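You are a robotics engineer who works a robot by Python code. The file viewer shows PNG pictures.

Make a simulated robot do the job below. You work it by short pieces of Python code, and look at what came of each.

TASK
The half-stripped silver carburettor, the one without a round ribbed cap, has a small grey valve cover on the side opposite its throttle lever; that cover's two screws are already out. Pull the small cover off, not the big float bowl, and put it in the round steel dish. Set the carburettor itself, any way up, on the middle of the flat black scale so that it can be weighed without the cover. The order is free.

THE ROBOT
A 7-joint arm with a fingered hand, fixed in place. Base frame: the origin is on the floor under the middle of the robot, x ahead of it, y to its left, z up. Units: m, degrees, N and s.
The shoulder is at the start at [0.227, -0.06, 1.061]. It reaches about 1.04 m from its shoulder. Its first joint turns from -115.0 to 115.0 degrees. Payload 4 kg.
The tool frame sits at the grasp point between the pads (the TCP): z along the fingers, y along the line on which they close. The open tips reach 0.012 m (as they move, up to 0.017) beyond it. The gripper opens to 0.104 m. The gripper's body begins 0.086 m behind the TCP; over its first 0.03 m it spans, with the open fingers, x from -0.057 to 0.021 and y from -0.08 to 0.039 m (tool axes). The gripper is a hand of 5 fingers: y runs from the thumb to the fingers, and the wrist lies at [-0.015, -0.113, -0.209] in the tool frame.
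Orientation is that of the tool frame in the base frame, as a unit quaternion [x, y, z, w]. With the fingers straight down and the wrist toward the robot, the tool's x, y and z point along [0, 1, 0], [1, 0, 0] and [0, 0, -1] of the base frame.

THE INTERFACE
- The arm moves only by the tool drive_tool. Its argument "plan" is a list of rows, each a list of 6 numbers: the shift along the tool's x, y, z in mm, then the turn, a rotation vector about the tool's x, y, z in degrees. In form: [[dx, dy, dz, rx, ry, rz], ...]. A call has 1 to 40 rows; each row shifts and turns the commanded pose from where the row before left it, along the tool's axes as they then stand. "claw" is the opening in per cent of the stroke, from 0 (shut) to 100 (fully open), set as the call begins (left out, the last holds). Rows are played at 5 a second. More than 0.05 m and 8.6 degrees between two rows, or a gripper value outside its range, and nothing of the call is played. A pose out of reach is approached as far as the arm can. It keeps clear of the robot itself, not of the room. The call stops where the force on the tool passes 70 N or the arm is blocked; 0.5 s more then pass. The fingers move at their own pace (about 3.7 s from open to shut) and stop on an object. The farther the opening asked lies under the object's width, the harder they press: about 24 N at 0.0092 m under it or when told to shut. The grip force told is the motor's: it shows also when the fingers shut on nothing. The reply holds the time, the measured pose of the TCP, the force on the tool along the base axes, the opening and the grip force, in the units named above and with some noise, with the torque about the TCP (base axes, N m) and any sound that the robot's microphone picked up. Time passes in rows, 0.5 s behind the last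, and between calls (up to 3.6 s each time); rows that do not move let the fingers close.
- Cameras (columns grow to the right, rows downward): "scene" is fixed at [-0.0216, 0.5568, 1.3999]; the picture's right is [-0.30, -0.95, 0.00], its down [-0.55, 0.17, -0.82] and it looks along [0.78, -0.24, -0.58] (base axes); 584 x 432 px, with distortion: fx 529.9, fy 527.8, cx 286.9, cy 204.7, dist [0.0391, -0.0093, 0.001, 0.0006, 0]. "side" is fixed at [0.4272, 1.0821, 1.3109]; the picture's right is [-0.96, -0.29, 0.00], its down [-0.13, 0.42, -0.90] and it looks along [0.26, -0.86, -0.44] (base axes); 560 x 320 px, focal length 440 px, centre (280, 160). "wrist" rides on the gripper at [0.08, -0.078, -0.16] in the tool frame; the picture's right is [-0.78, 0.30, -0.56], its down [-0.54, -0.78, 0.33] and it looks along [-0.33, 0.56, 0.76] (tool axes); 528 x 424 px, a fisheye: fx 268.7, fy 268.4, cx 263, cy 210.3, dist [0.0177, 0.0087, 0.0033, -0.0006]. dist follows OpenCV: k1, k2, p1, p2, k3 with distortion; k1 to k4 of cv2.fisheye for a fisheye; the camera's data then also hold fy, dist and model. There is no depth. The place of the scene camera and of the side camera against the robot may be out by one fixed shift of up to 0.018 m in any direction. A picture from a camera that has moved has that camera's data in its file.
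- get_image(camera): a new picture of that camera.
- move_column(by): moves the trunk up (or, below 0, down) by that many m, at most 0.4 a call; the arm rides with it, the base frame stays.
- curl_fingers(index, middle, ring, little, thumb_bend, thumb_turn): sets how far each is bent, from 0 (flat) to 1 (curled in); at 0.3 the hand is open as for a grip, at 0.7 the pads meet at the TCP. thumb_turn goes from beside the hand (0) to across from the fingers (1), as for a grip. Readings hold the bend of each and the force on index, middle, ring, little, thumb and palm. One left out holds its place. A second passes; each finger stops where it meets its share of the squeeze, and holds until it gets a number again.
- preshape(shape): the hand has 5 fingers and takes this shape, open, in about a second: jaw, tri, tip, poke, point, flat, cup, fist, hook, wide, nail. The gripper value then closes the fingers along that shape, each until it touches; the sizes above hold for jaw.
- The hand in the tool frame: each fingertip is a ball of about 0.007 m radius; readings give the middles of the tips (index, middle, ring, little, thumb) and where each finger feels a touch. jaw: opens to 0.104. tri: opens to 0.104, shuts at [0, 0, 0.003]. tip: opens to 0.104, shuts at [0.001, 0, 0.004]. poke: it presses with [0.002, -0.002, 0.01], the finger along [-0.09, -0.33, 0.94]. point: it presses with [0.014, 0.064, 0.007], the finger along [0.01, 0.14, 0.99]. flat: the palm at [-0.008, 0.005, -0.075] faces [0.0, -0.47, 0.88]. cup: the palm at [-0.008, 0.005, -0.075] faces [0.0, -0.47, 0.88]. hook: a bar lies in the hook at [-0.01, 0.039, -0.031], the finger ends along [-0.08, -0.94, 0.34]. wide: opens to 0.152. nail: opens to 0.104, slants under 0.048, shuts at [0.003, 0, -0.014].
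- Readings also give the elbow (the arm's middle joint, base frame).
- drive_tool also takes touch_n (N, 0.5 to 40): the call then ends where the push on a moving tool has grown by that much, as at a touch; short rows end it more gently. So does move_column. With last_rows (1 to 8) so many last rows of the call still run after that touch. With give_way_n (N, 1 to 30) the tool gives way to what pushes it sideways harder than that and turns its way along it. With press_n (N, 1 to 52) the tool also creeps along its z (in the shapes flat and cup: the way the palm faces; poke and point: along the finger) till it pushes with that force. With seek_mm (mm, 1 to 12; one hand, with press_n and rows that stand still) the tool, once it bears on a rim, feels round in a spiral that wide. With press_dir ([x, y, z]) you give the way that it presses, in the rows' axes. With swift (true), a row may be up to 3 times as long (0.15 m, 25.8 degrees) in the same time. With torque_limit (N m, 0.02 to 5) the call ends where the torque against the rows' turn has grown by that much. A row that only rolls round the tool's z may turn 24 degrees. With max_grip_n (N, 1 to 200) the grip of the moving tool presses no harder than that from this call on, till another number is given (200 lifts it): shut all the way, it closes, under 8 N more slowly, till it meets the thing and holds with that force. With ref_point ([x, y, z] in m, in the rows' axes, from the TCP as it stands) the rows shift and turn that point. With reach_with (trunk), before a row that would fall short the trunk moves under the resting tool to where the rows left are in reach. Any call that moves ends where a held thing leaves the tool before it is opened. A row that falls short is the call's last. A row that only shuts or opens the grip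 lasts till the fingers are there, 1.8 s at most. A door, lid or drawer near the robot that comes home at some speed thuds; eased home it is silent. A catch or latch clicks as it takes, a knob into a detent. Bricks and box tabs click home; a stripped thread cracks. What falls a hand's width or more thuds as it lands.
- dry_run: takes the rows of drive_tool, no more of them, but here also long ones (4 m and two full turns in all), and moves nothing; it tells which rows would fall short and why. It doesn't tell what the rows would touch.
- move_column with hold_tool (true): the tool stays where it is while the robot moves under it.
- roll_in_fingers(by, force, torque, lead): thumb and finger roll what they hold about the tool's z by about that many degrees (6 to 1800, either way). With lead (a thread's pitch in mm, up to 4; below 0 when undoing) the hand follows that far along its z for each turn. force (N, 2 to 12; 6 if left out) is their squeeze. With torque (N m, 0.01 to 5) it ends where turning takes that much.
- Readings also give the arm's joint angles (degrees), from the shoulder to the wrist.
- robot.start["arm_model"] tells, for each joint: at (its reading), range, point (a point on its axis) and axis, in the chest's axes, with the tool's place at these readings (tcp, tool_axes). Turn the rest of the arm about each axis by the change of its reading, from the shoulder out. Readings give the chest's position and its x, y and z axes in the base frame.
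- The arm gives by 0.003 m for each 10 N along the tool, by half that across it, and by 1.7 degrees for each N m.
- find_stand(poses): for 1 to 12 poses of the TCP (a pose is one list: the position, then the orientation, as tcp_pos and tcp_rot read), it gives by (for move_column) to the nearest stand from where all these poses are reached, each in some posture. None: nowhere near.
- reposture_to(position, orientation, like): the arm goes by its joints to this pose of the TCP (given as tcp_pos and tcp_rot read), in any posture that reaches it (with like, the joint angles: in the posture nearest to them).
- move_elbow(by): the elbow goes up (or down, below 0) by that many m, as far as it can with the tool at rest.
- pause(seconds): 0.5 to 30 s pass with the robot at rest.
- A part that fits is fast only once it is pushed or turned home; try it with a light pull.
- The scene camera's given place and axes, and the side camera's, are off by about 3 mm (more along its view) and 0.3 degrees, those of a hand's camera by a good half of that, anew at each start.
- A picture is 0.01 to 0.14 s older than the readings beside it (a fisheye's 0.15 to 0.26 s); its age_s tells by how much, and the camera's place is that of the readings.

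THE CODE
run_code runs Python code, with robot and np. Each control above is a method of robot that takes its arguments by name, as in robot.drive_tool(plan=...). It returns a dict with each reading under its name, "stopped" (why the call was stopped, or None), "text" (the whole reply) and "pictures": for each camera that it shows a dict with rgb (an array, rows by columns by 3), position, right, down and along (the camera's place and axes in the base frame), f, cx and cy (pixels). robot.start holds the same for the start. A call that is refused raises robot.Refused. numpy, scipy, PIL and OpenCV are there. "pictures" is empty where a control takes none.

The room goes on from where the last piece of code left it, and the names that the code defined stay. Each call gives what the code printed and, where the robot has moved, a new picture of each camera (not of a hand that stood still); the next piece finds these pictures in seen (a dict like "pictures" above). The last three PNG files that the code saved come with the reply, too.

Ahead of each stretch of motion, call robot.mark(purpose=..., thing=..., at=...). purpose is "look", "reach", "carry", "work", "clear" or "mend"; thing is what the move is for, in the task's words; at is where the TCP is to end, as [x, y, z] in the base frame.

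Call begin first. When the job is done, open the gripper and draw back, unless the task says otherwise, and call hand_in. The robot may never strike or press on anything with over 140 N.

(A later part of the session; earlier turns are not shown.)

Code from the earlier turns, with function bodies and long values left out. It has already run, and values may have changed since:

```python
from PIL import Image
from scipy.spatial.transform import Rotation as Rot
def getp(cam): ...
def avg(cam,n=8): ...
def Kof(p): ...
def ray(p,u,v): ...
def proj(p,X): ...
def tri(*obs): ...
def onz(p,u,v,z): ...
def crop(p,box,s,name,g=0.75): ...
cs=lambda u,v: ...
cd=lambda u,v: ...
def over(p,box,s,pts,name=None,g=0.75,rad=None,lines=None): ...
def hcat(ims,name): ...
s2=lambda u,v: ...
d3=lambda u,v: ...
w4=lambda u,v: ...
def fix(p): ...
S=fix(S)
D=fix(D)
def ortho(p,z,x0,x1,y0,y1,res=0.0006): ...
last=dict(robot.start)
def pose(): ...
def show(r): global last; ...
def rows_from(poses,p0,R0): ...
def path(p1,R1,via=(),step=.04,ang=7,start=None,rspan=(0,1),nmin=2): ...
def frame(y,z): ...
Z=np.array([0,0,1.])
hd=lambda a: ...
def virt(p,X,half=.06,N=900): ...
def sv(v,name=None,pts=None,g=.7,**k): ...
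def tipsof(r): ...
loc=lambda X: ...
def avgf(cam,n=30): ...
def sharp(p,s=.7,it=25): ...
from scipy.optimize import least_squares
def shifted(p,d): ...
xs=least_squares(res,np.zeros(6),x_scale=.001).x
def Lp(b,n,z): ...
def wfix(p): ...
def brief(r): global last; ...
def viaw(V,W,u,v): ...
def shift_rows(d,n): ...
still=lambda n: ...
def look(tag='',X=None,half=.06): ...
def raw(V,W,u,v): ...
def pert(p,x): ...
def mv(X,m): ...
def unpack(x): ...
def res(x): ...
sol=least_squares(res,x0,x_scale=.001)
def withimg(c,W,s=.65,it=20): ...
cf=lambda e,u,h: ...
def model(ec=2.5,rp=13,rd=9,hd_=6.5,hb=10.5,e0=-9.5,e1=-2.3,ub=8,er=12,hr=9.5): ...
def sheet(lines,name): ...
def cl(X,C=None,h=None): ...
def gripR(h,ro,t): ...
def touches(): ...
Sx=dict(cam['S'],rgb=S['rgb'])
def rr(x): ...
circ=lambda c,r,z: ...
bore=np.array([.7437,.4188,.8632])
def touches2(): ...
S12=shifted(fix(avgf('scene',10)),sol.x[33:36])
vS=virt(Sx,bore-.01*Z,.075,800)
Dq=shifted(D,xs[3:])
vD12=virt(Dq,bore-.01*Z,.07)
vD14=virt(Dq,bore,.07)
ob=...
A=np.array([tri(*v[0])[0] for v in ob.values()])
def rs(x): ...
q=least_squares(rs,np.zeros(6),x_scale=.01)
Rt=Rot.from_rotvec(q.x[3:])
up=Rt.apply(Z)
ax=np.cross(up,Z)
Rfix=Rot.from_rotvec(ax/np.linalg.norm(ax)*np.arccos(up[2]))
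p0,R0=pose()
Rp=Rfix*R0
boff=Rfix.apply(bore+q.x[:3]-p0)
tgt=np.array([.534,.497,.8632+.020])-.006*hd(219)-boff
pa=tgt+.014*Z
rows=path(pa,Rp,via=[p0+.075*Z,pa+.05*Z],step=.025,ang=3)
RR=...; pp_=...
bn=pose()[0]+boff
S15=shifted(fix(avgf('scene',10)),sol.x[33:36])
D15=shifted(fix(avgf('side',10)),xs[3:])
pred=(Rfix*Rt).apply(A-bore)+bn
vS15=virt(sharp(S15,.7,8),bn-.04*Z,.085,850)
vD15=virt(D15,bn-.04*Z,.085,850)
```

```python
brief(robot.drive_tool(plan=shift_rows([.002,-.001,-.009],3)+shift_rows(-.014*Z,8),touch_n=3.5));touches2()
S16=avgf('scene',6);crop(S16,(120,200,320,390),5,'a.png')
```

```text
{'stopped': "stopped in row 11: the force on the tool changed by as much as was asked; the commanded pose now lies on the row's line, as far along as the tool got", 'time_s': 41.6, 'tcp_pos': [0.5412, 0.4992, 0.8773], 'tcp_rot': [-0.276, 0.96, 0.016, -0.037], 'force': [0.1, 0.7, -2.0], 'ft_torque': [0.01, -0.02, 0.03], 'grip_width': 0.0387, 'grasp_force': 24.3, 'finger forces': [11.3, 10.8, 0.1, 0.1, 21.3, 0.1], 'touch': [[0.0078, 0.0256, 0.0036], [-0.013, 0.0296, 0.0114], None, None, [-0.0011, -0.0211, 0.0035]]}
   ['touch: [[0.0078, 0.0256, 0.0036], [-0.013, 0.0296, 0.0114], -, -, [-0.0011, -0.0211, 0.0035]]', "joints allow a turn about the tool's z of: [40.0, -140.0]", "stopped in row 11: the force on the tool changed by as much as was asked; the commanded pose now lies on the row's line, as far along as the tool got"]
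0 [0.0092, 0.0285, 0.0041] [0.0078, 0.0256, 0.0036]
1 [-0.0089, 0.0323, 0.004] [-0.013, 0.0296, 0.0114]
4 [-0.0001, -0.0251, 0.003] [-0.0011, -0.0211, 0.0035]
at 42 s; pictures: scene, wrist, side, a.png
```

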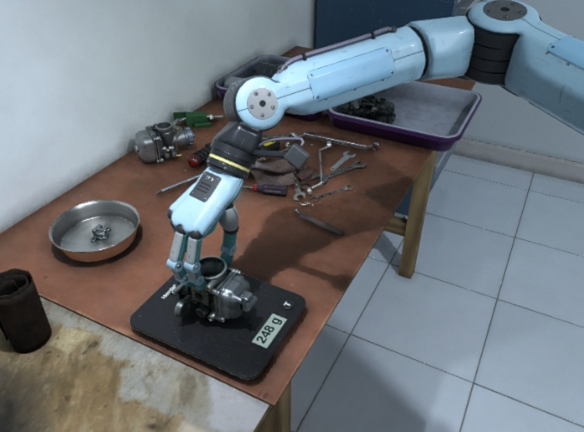

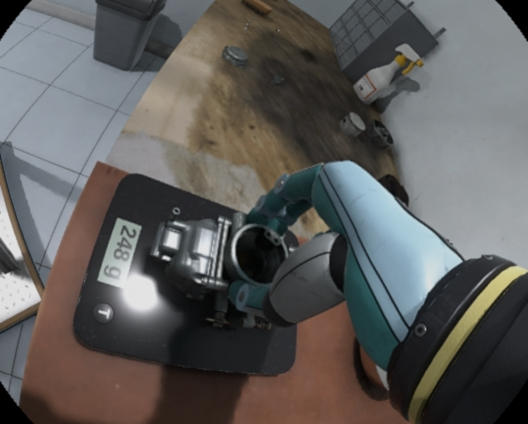

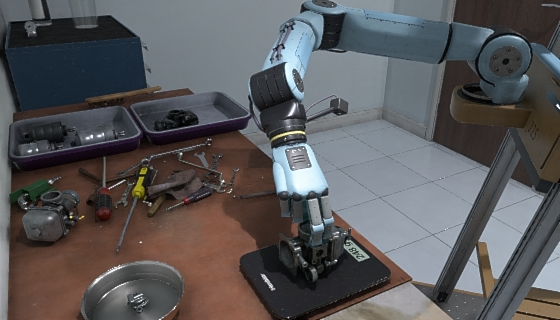

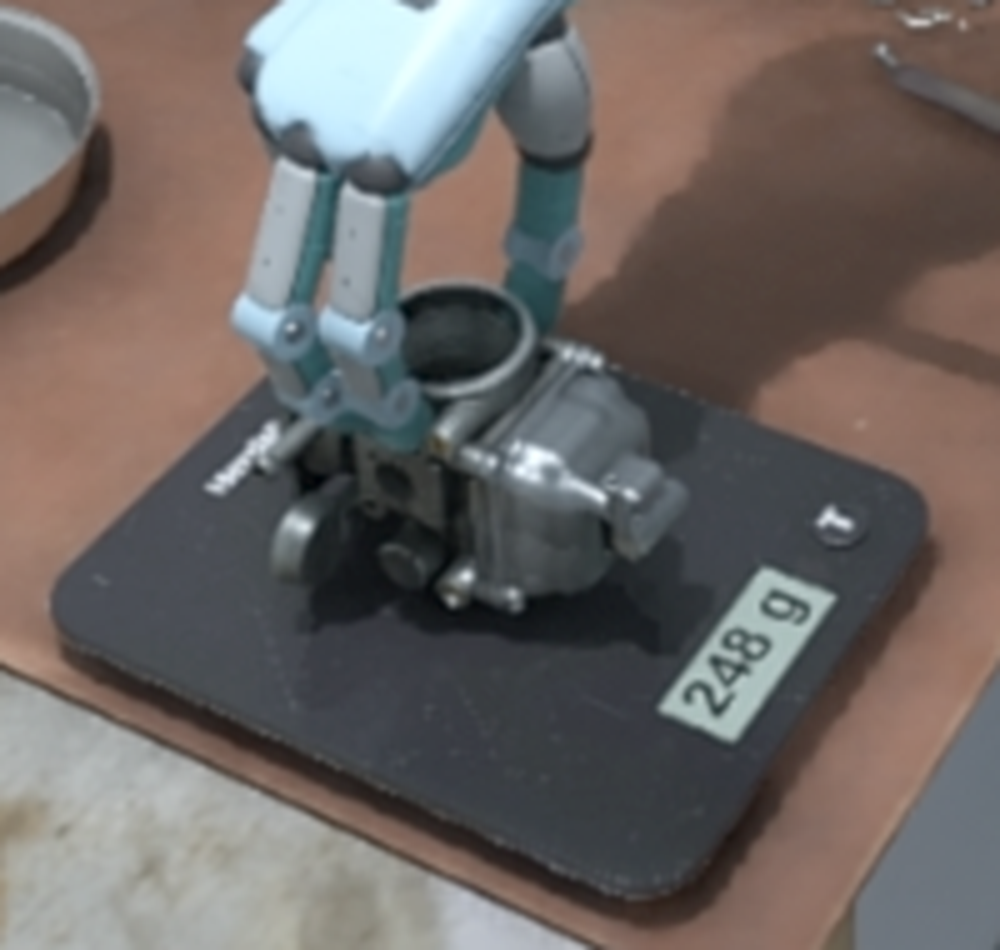

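```python
p0,R0=pose();pe=p0+np.array([.02,-.10,.17])
robot.mark(purpose='clear',thing='half-stripped silver carburettor',at=[float(x) for x in pe])
brief(robot.drive_tool(plan=still(4),claw=70))
if max(last['finger forces'])<.5 and last['grip_width']>.06:
    rows=path(pe,R0,via=[p0+.12*Z],step=.035)
    r=robot.dry_run(plan=rows);print(r['text'])
    if 'every row is in reach' in r['text']: brief(robot.drive_tool(plan=rows,claw=100))
S17=shifted(fix(avgf('scene',10)),sol.x[33:36]);D17=shifted(fix(avgf('side',10)),sol.x[36:39])
crop(S17,(40,180,320,390),4,'a.png')
c0=np.array([.534,.497,.797]);vS17=virt(S17,c0+.03*Z,.14,850);vD17=virt(D17,c0+.03*Z,.14,850)
hcat([sv(v,None,[c0,c0+.086*Z],lines=[[c0,c0+.086*Z]]) for v in(vS17,vD17)],'b.png')
hcat([Image.fromarray(np.clip(np.abs(a['rgb'].astype(int)-b['rgb'])*3,0,255).astype(np.uint8)) for a,b in((S17,S),(D17,D))],'c.png')
```

```text
{'stopped': None, 'time_s': 43.8, 'tcp_pos': [0.5435, 0.499, 0.8769], 'tcp_rot': [-0.275, 0.961, 0.018, -0.037], 'force': [-0.8, 0.0, -1.0], 'mean force': [0.31, 0.05, -0.2], 'ft_torque': [-0.01, -0.04, -0.02], 'grip_width': 0.0731, 'grasp_force': 0.0, 'finger forces': [0.0, 0.0, 0.0, 0.0, 0.0, 0.0]}
   ['mean force: [0.31, 0.05, -0.2]', "joints allow a turn about the tool's z of: [40.0, -140.0]"]
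every row is in reach
fingertips at the last pose, as now bent (base frame): [[0.528, 0.432, 1.046], [0.542, 0.442, 1.045], [0.587, 0.407, 1.101], [0.599, 0.412, 1.107], [0.582, 0.362, 1.043]]
{'stopped': None, 'time_s': 46.1, 'tcp_pos': [0.5595, 0.3991, 1.0493], 'tcp_rot': [-0.276, 0.96, 0.015, -0.038], 'force': [0.4, 0.3, 0.1], 'ft_torque': [0.01, -0.04, 0.01], 'grip_width': 0.0967, 'grasp_force': 0.0, 'finger forces': [0.0, 0.0, 0.0, 0.0, 0.1, 0.1]}
   ["joints allow a turn about the tool's z of: [260.0, -130.0]"]
at 49 s; pictures: scene, wrist, side, a.png, b.png, c.png
```

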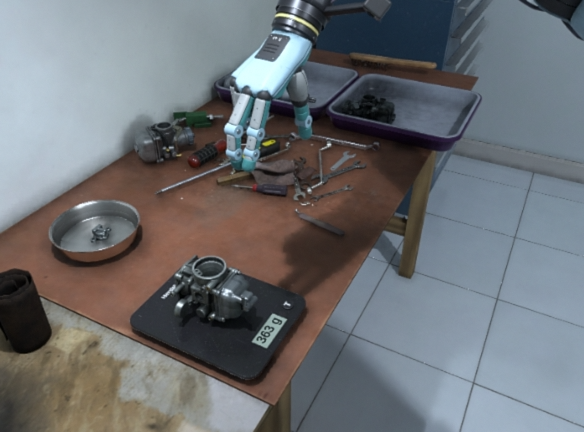

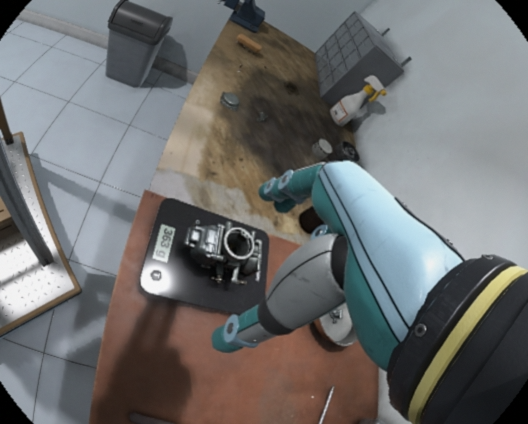

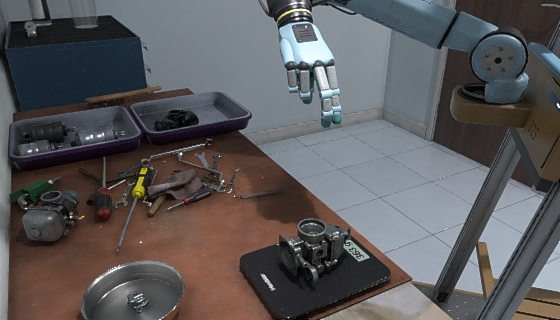

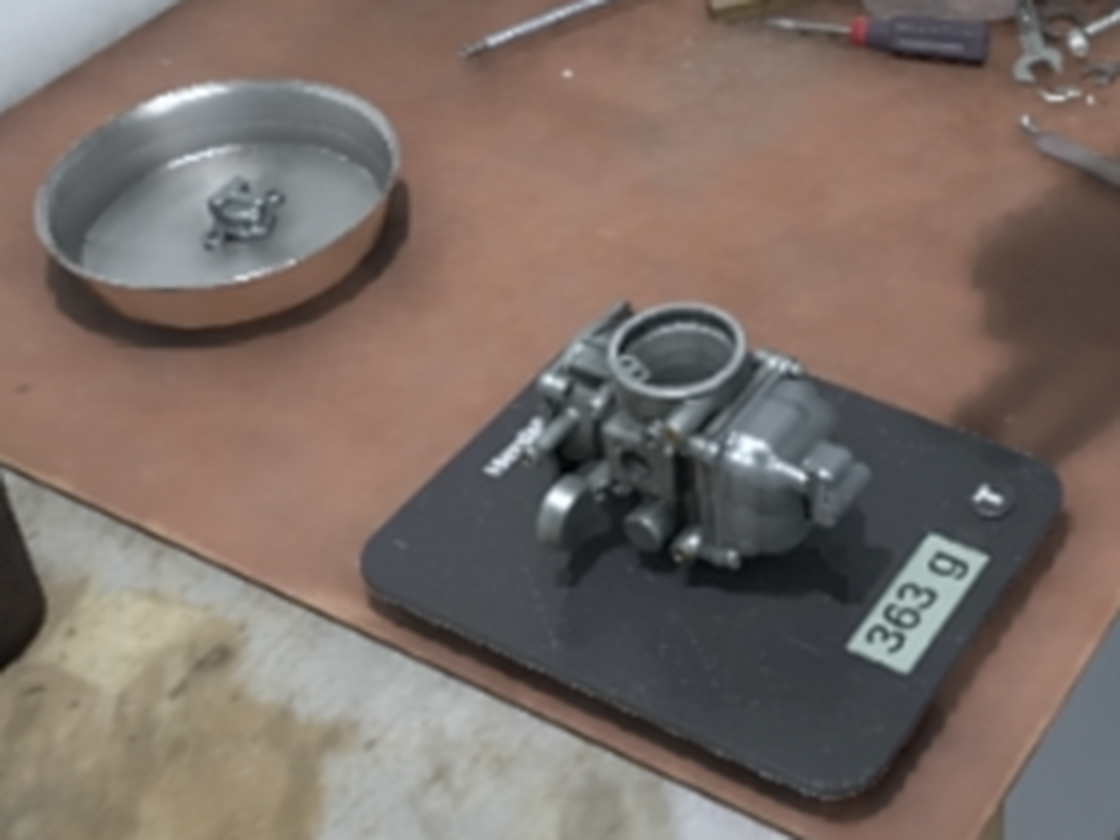

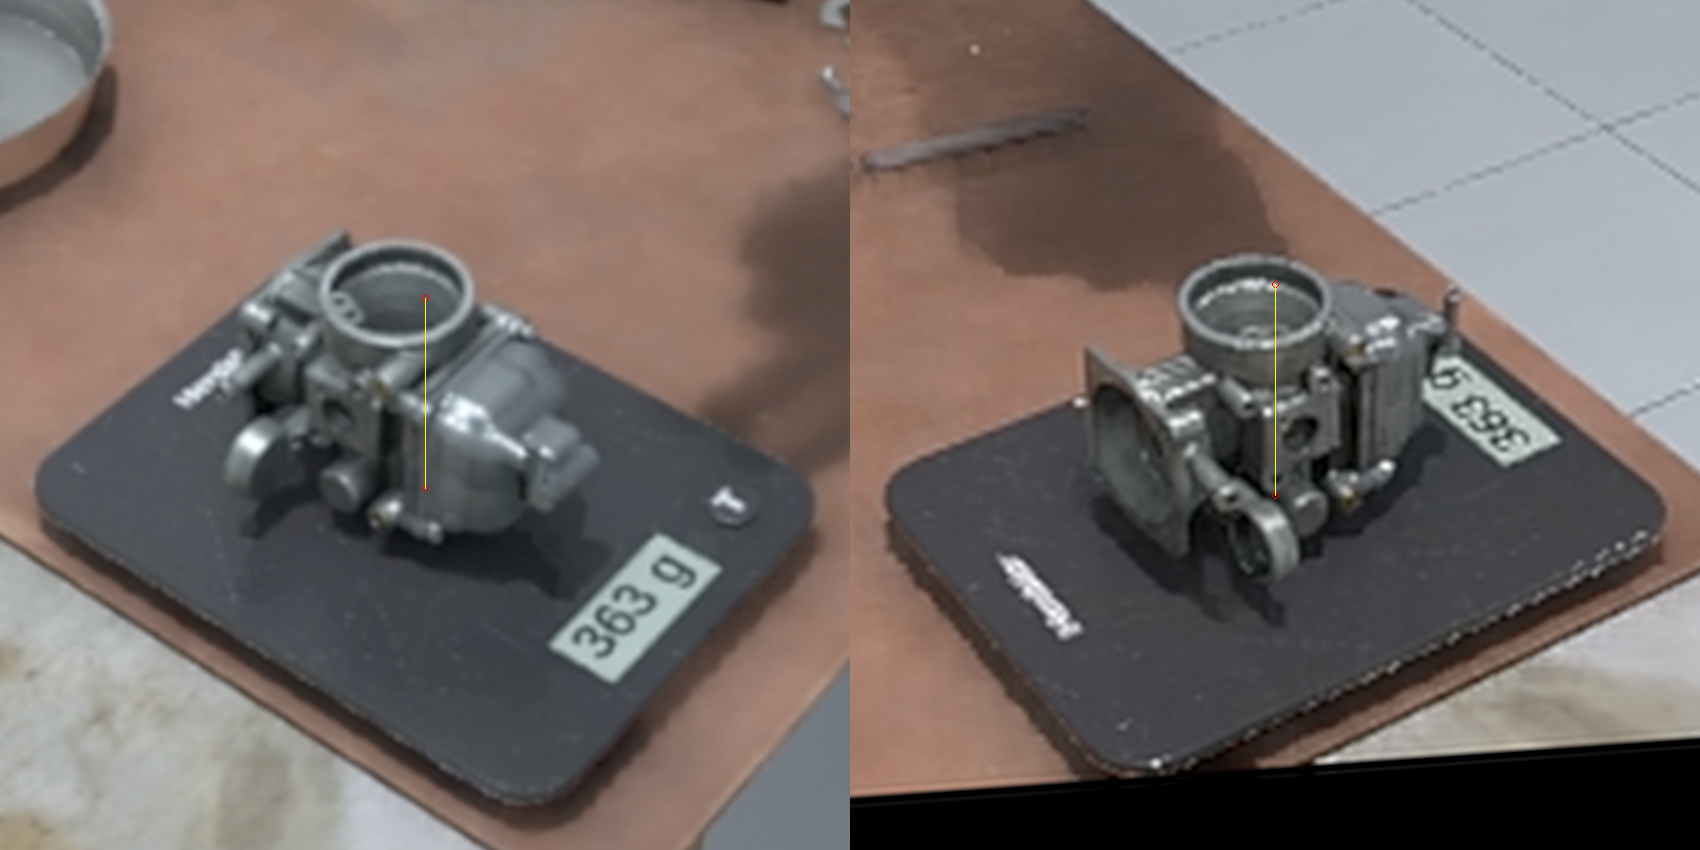

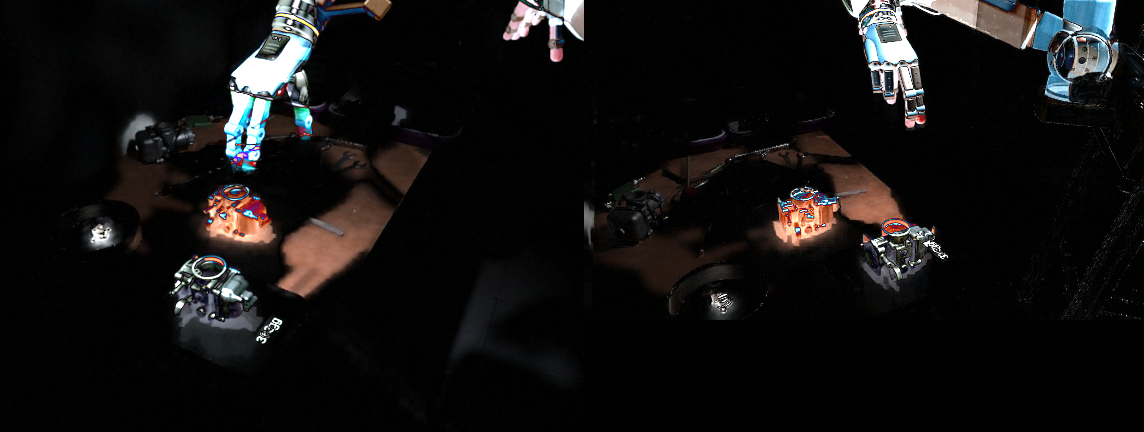

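Request:
hand_in()

```text
Handed in.
```

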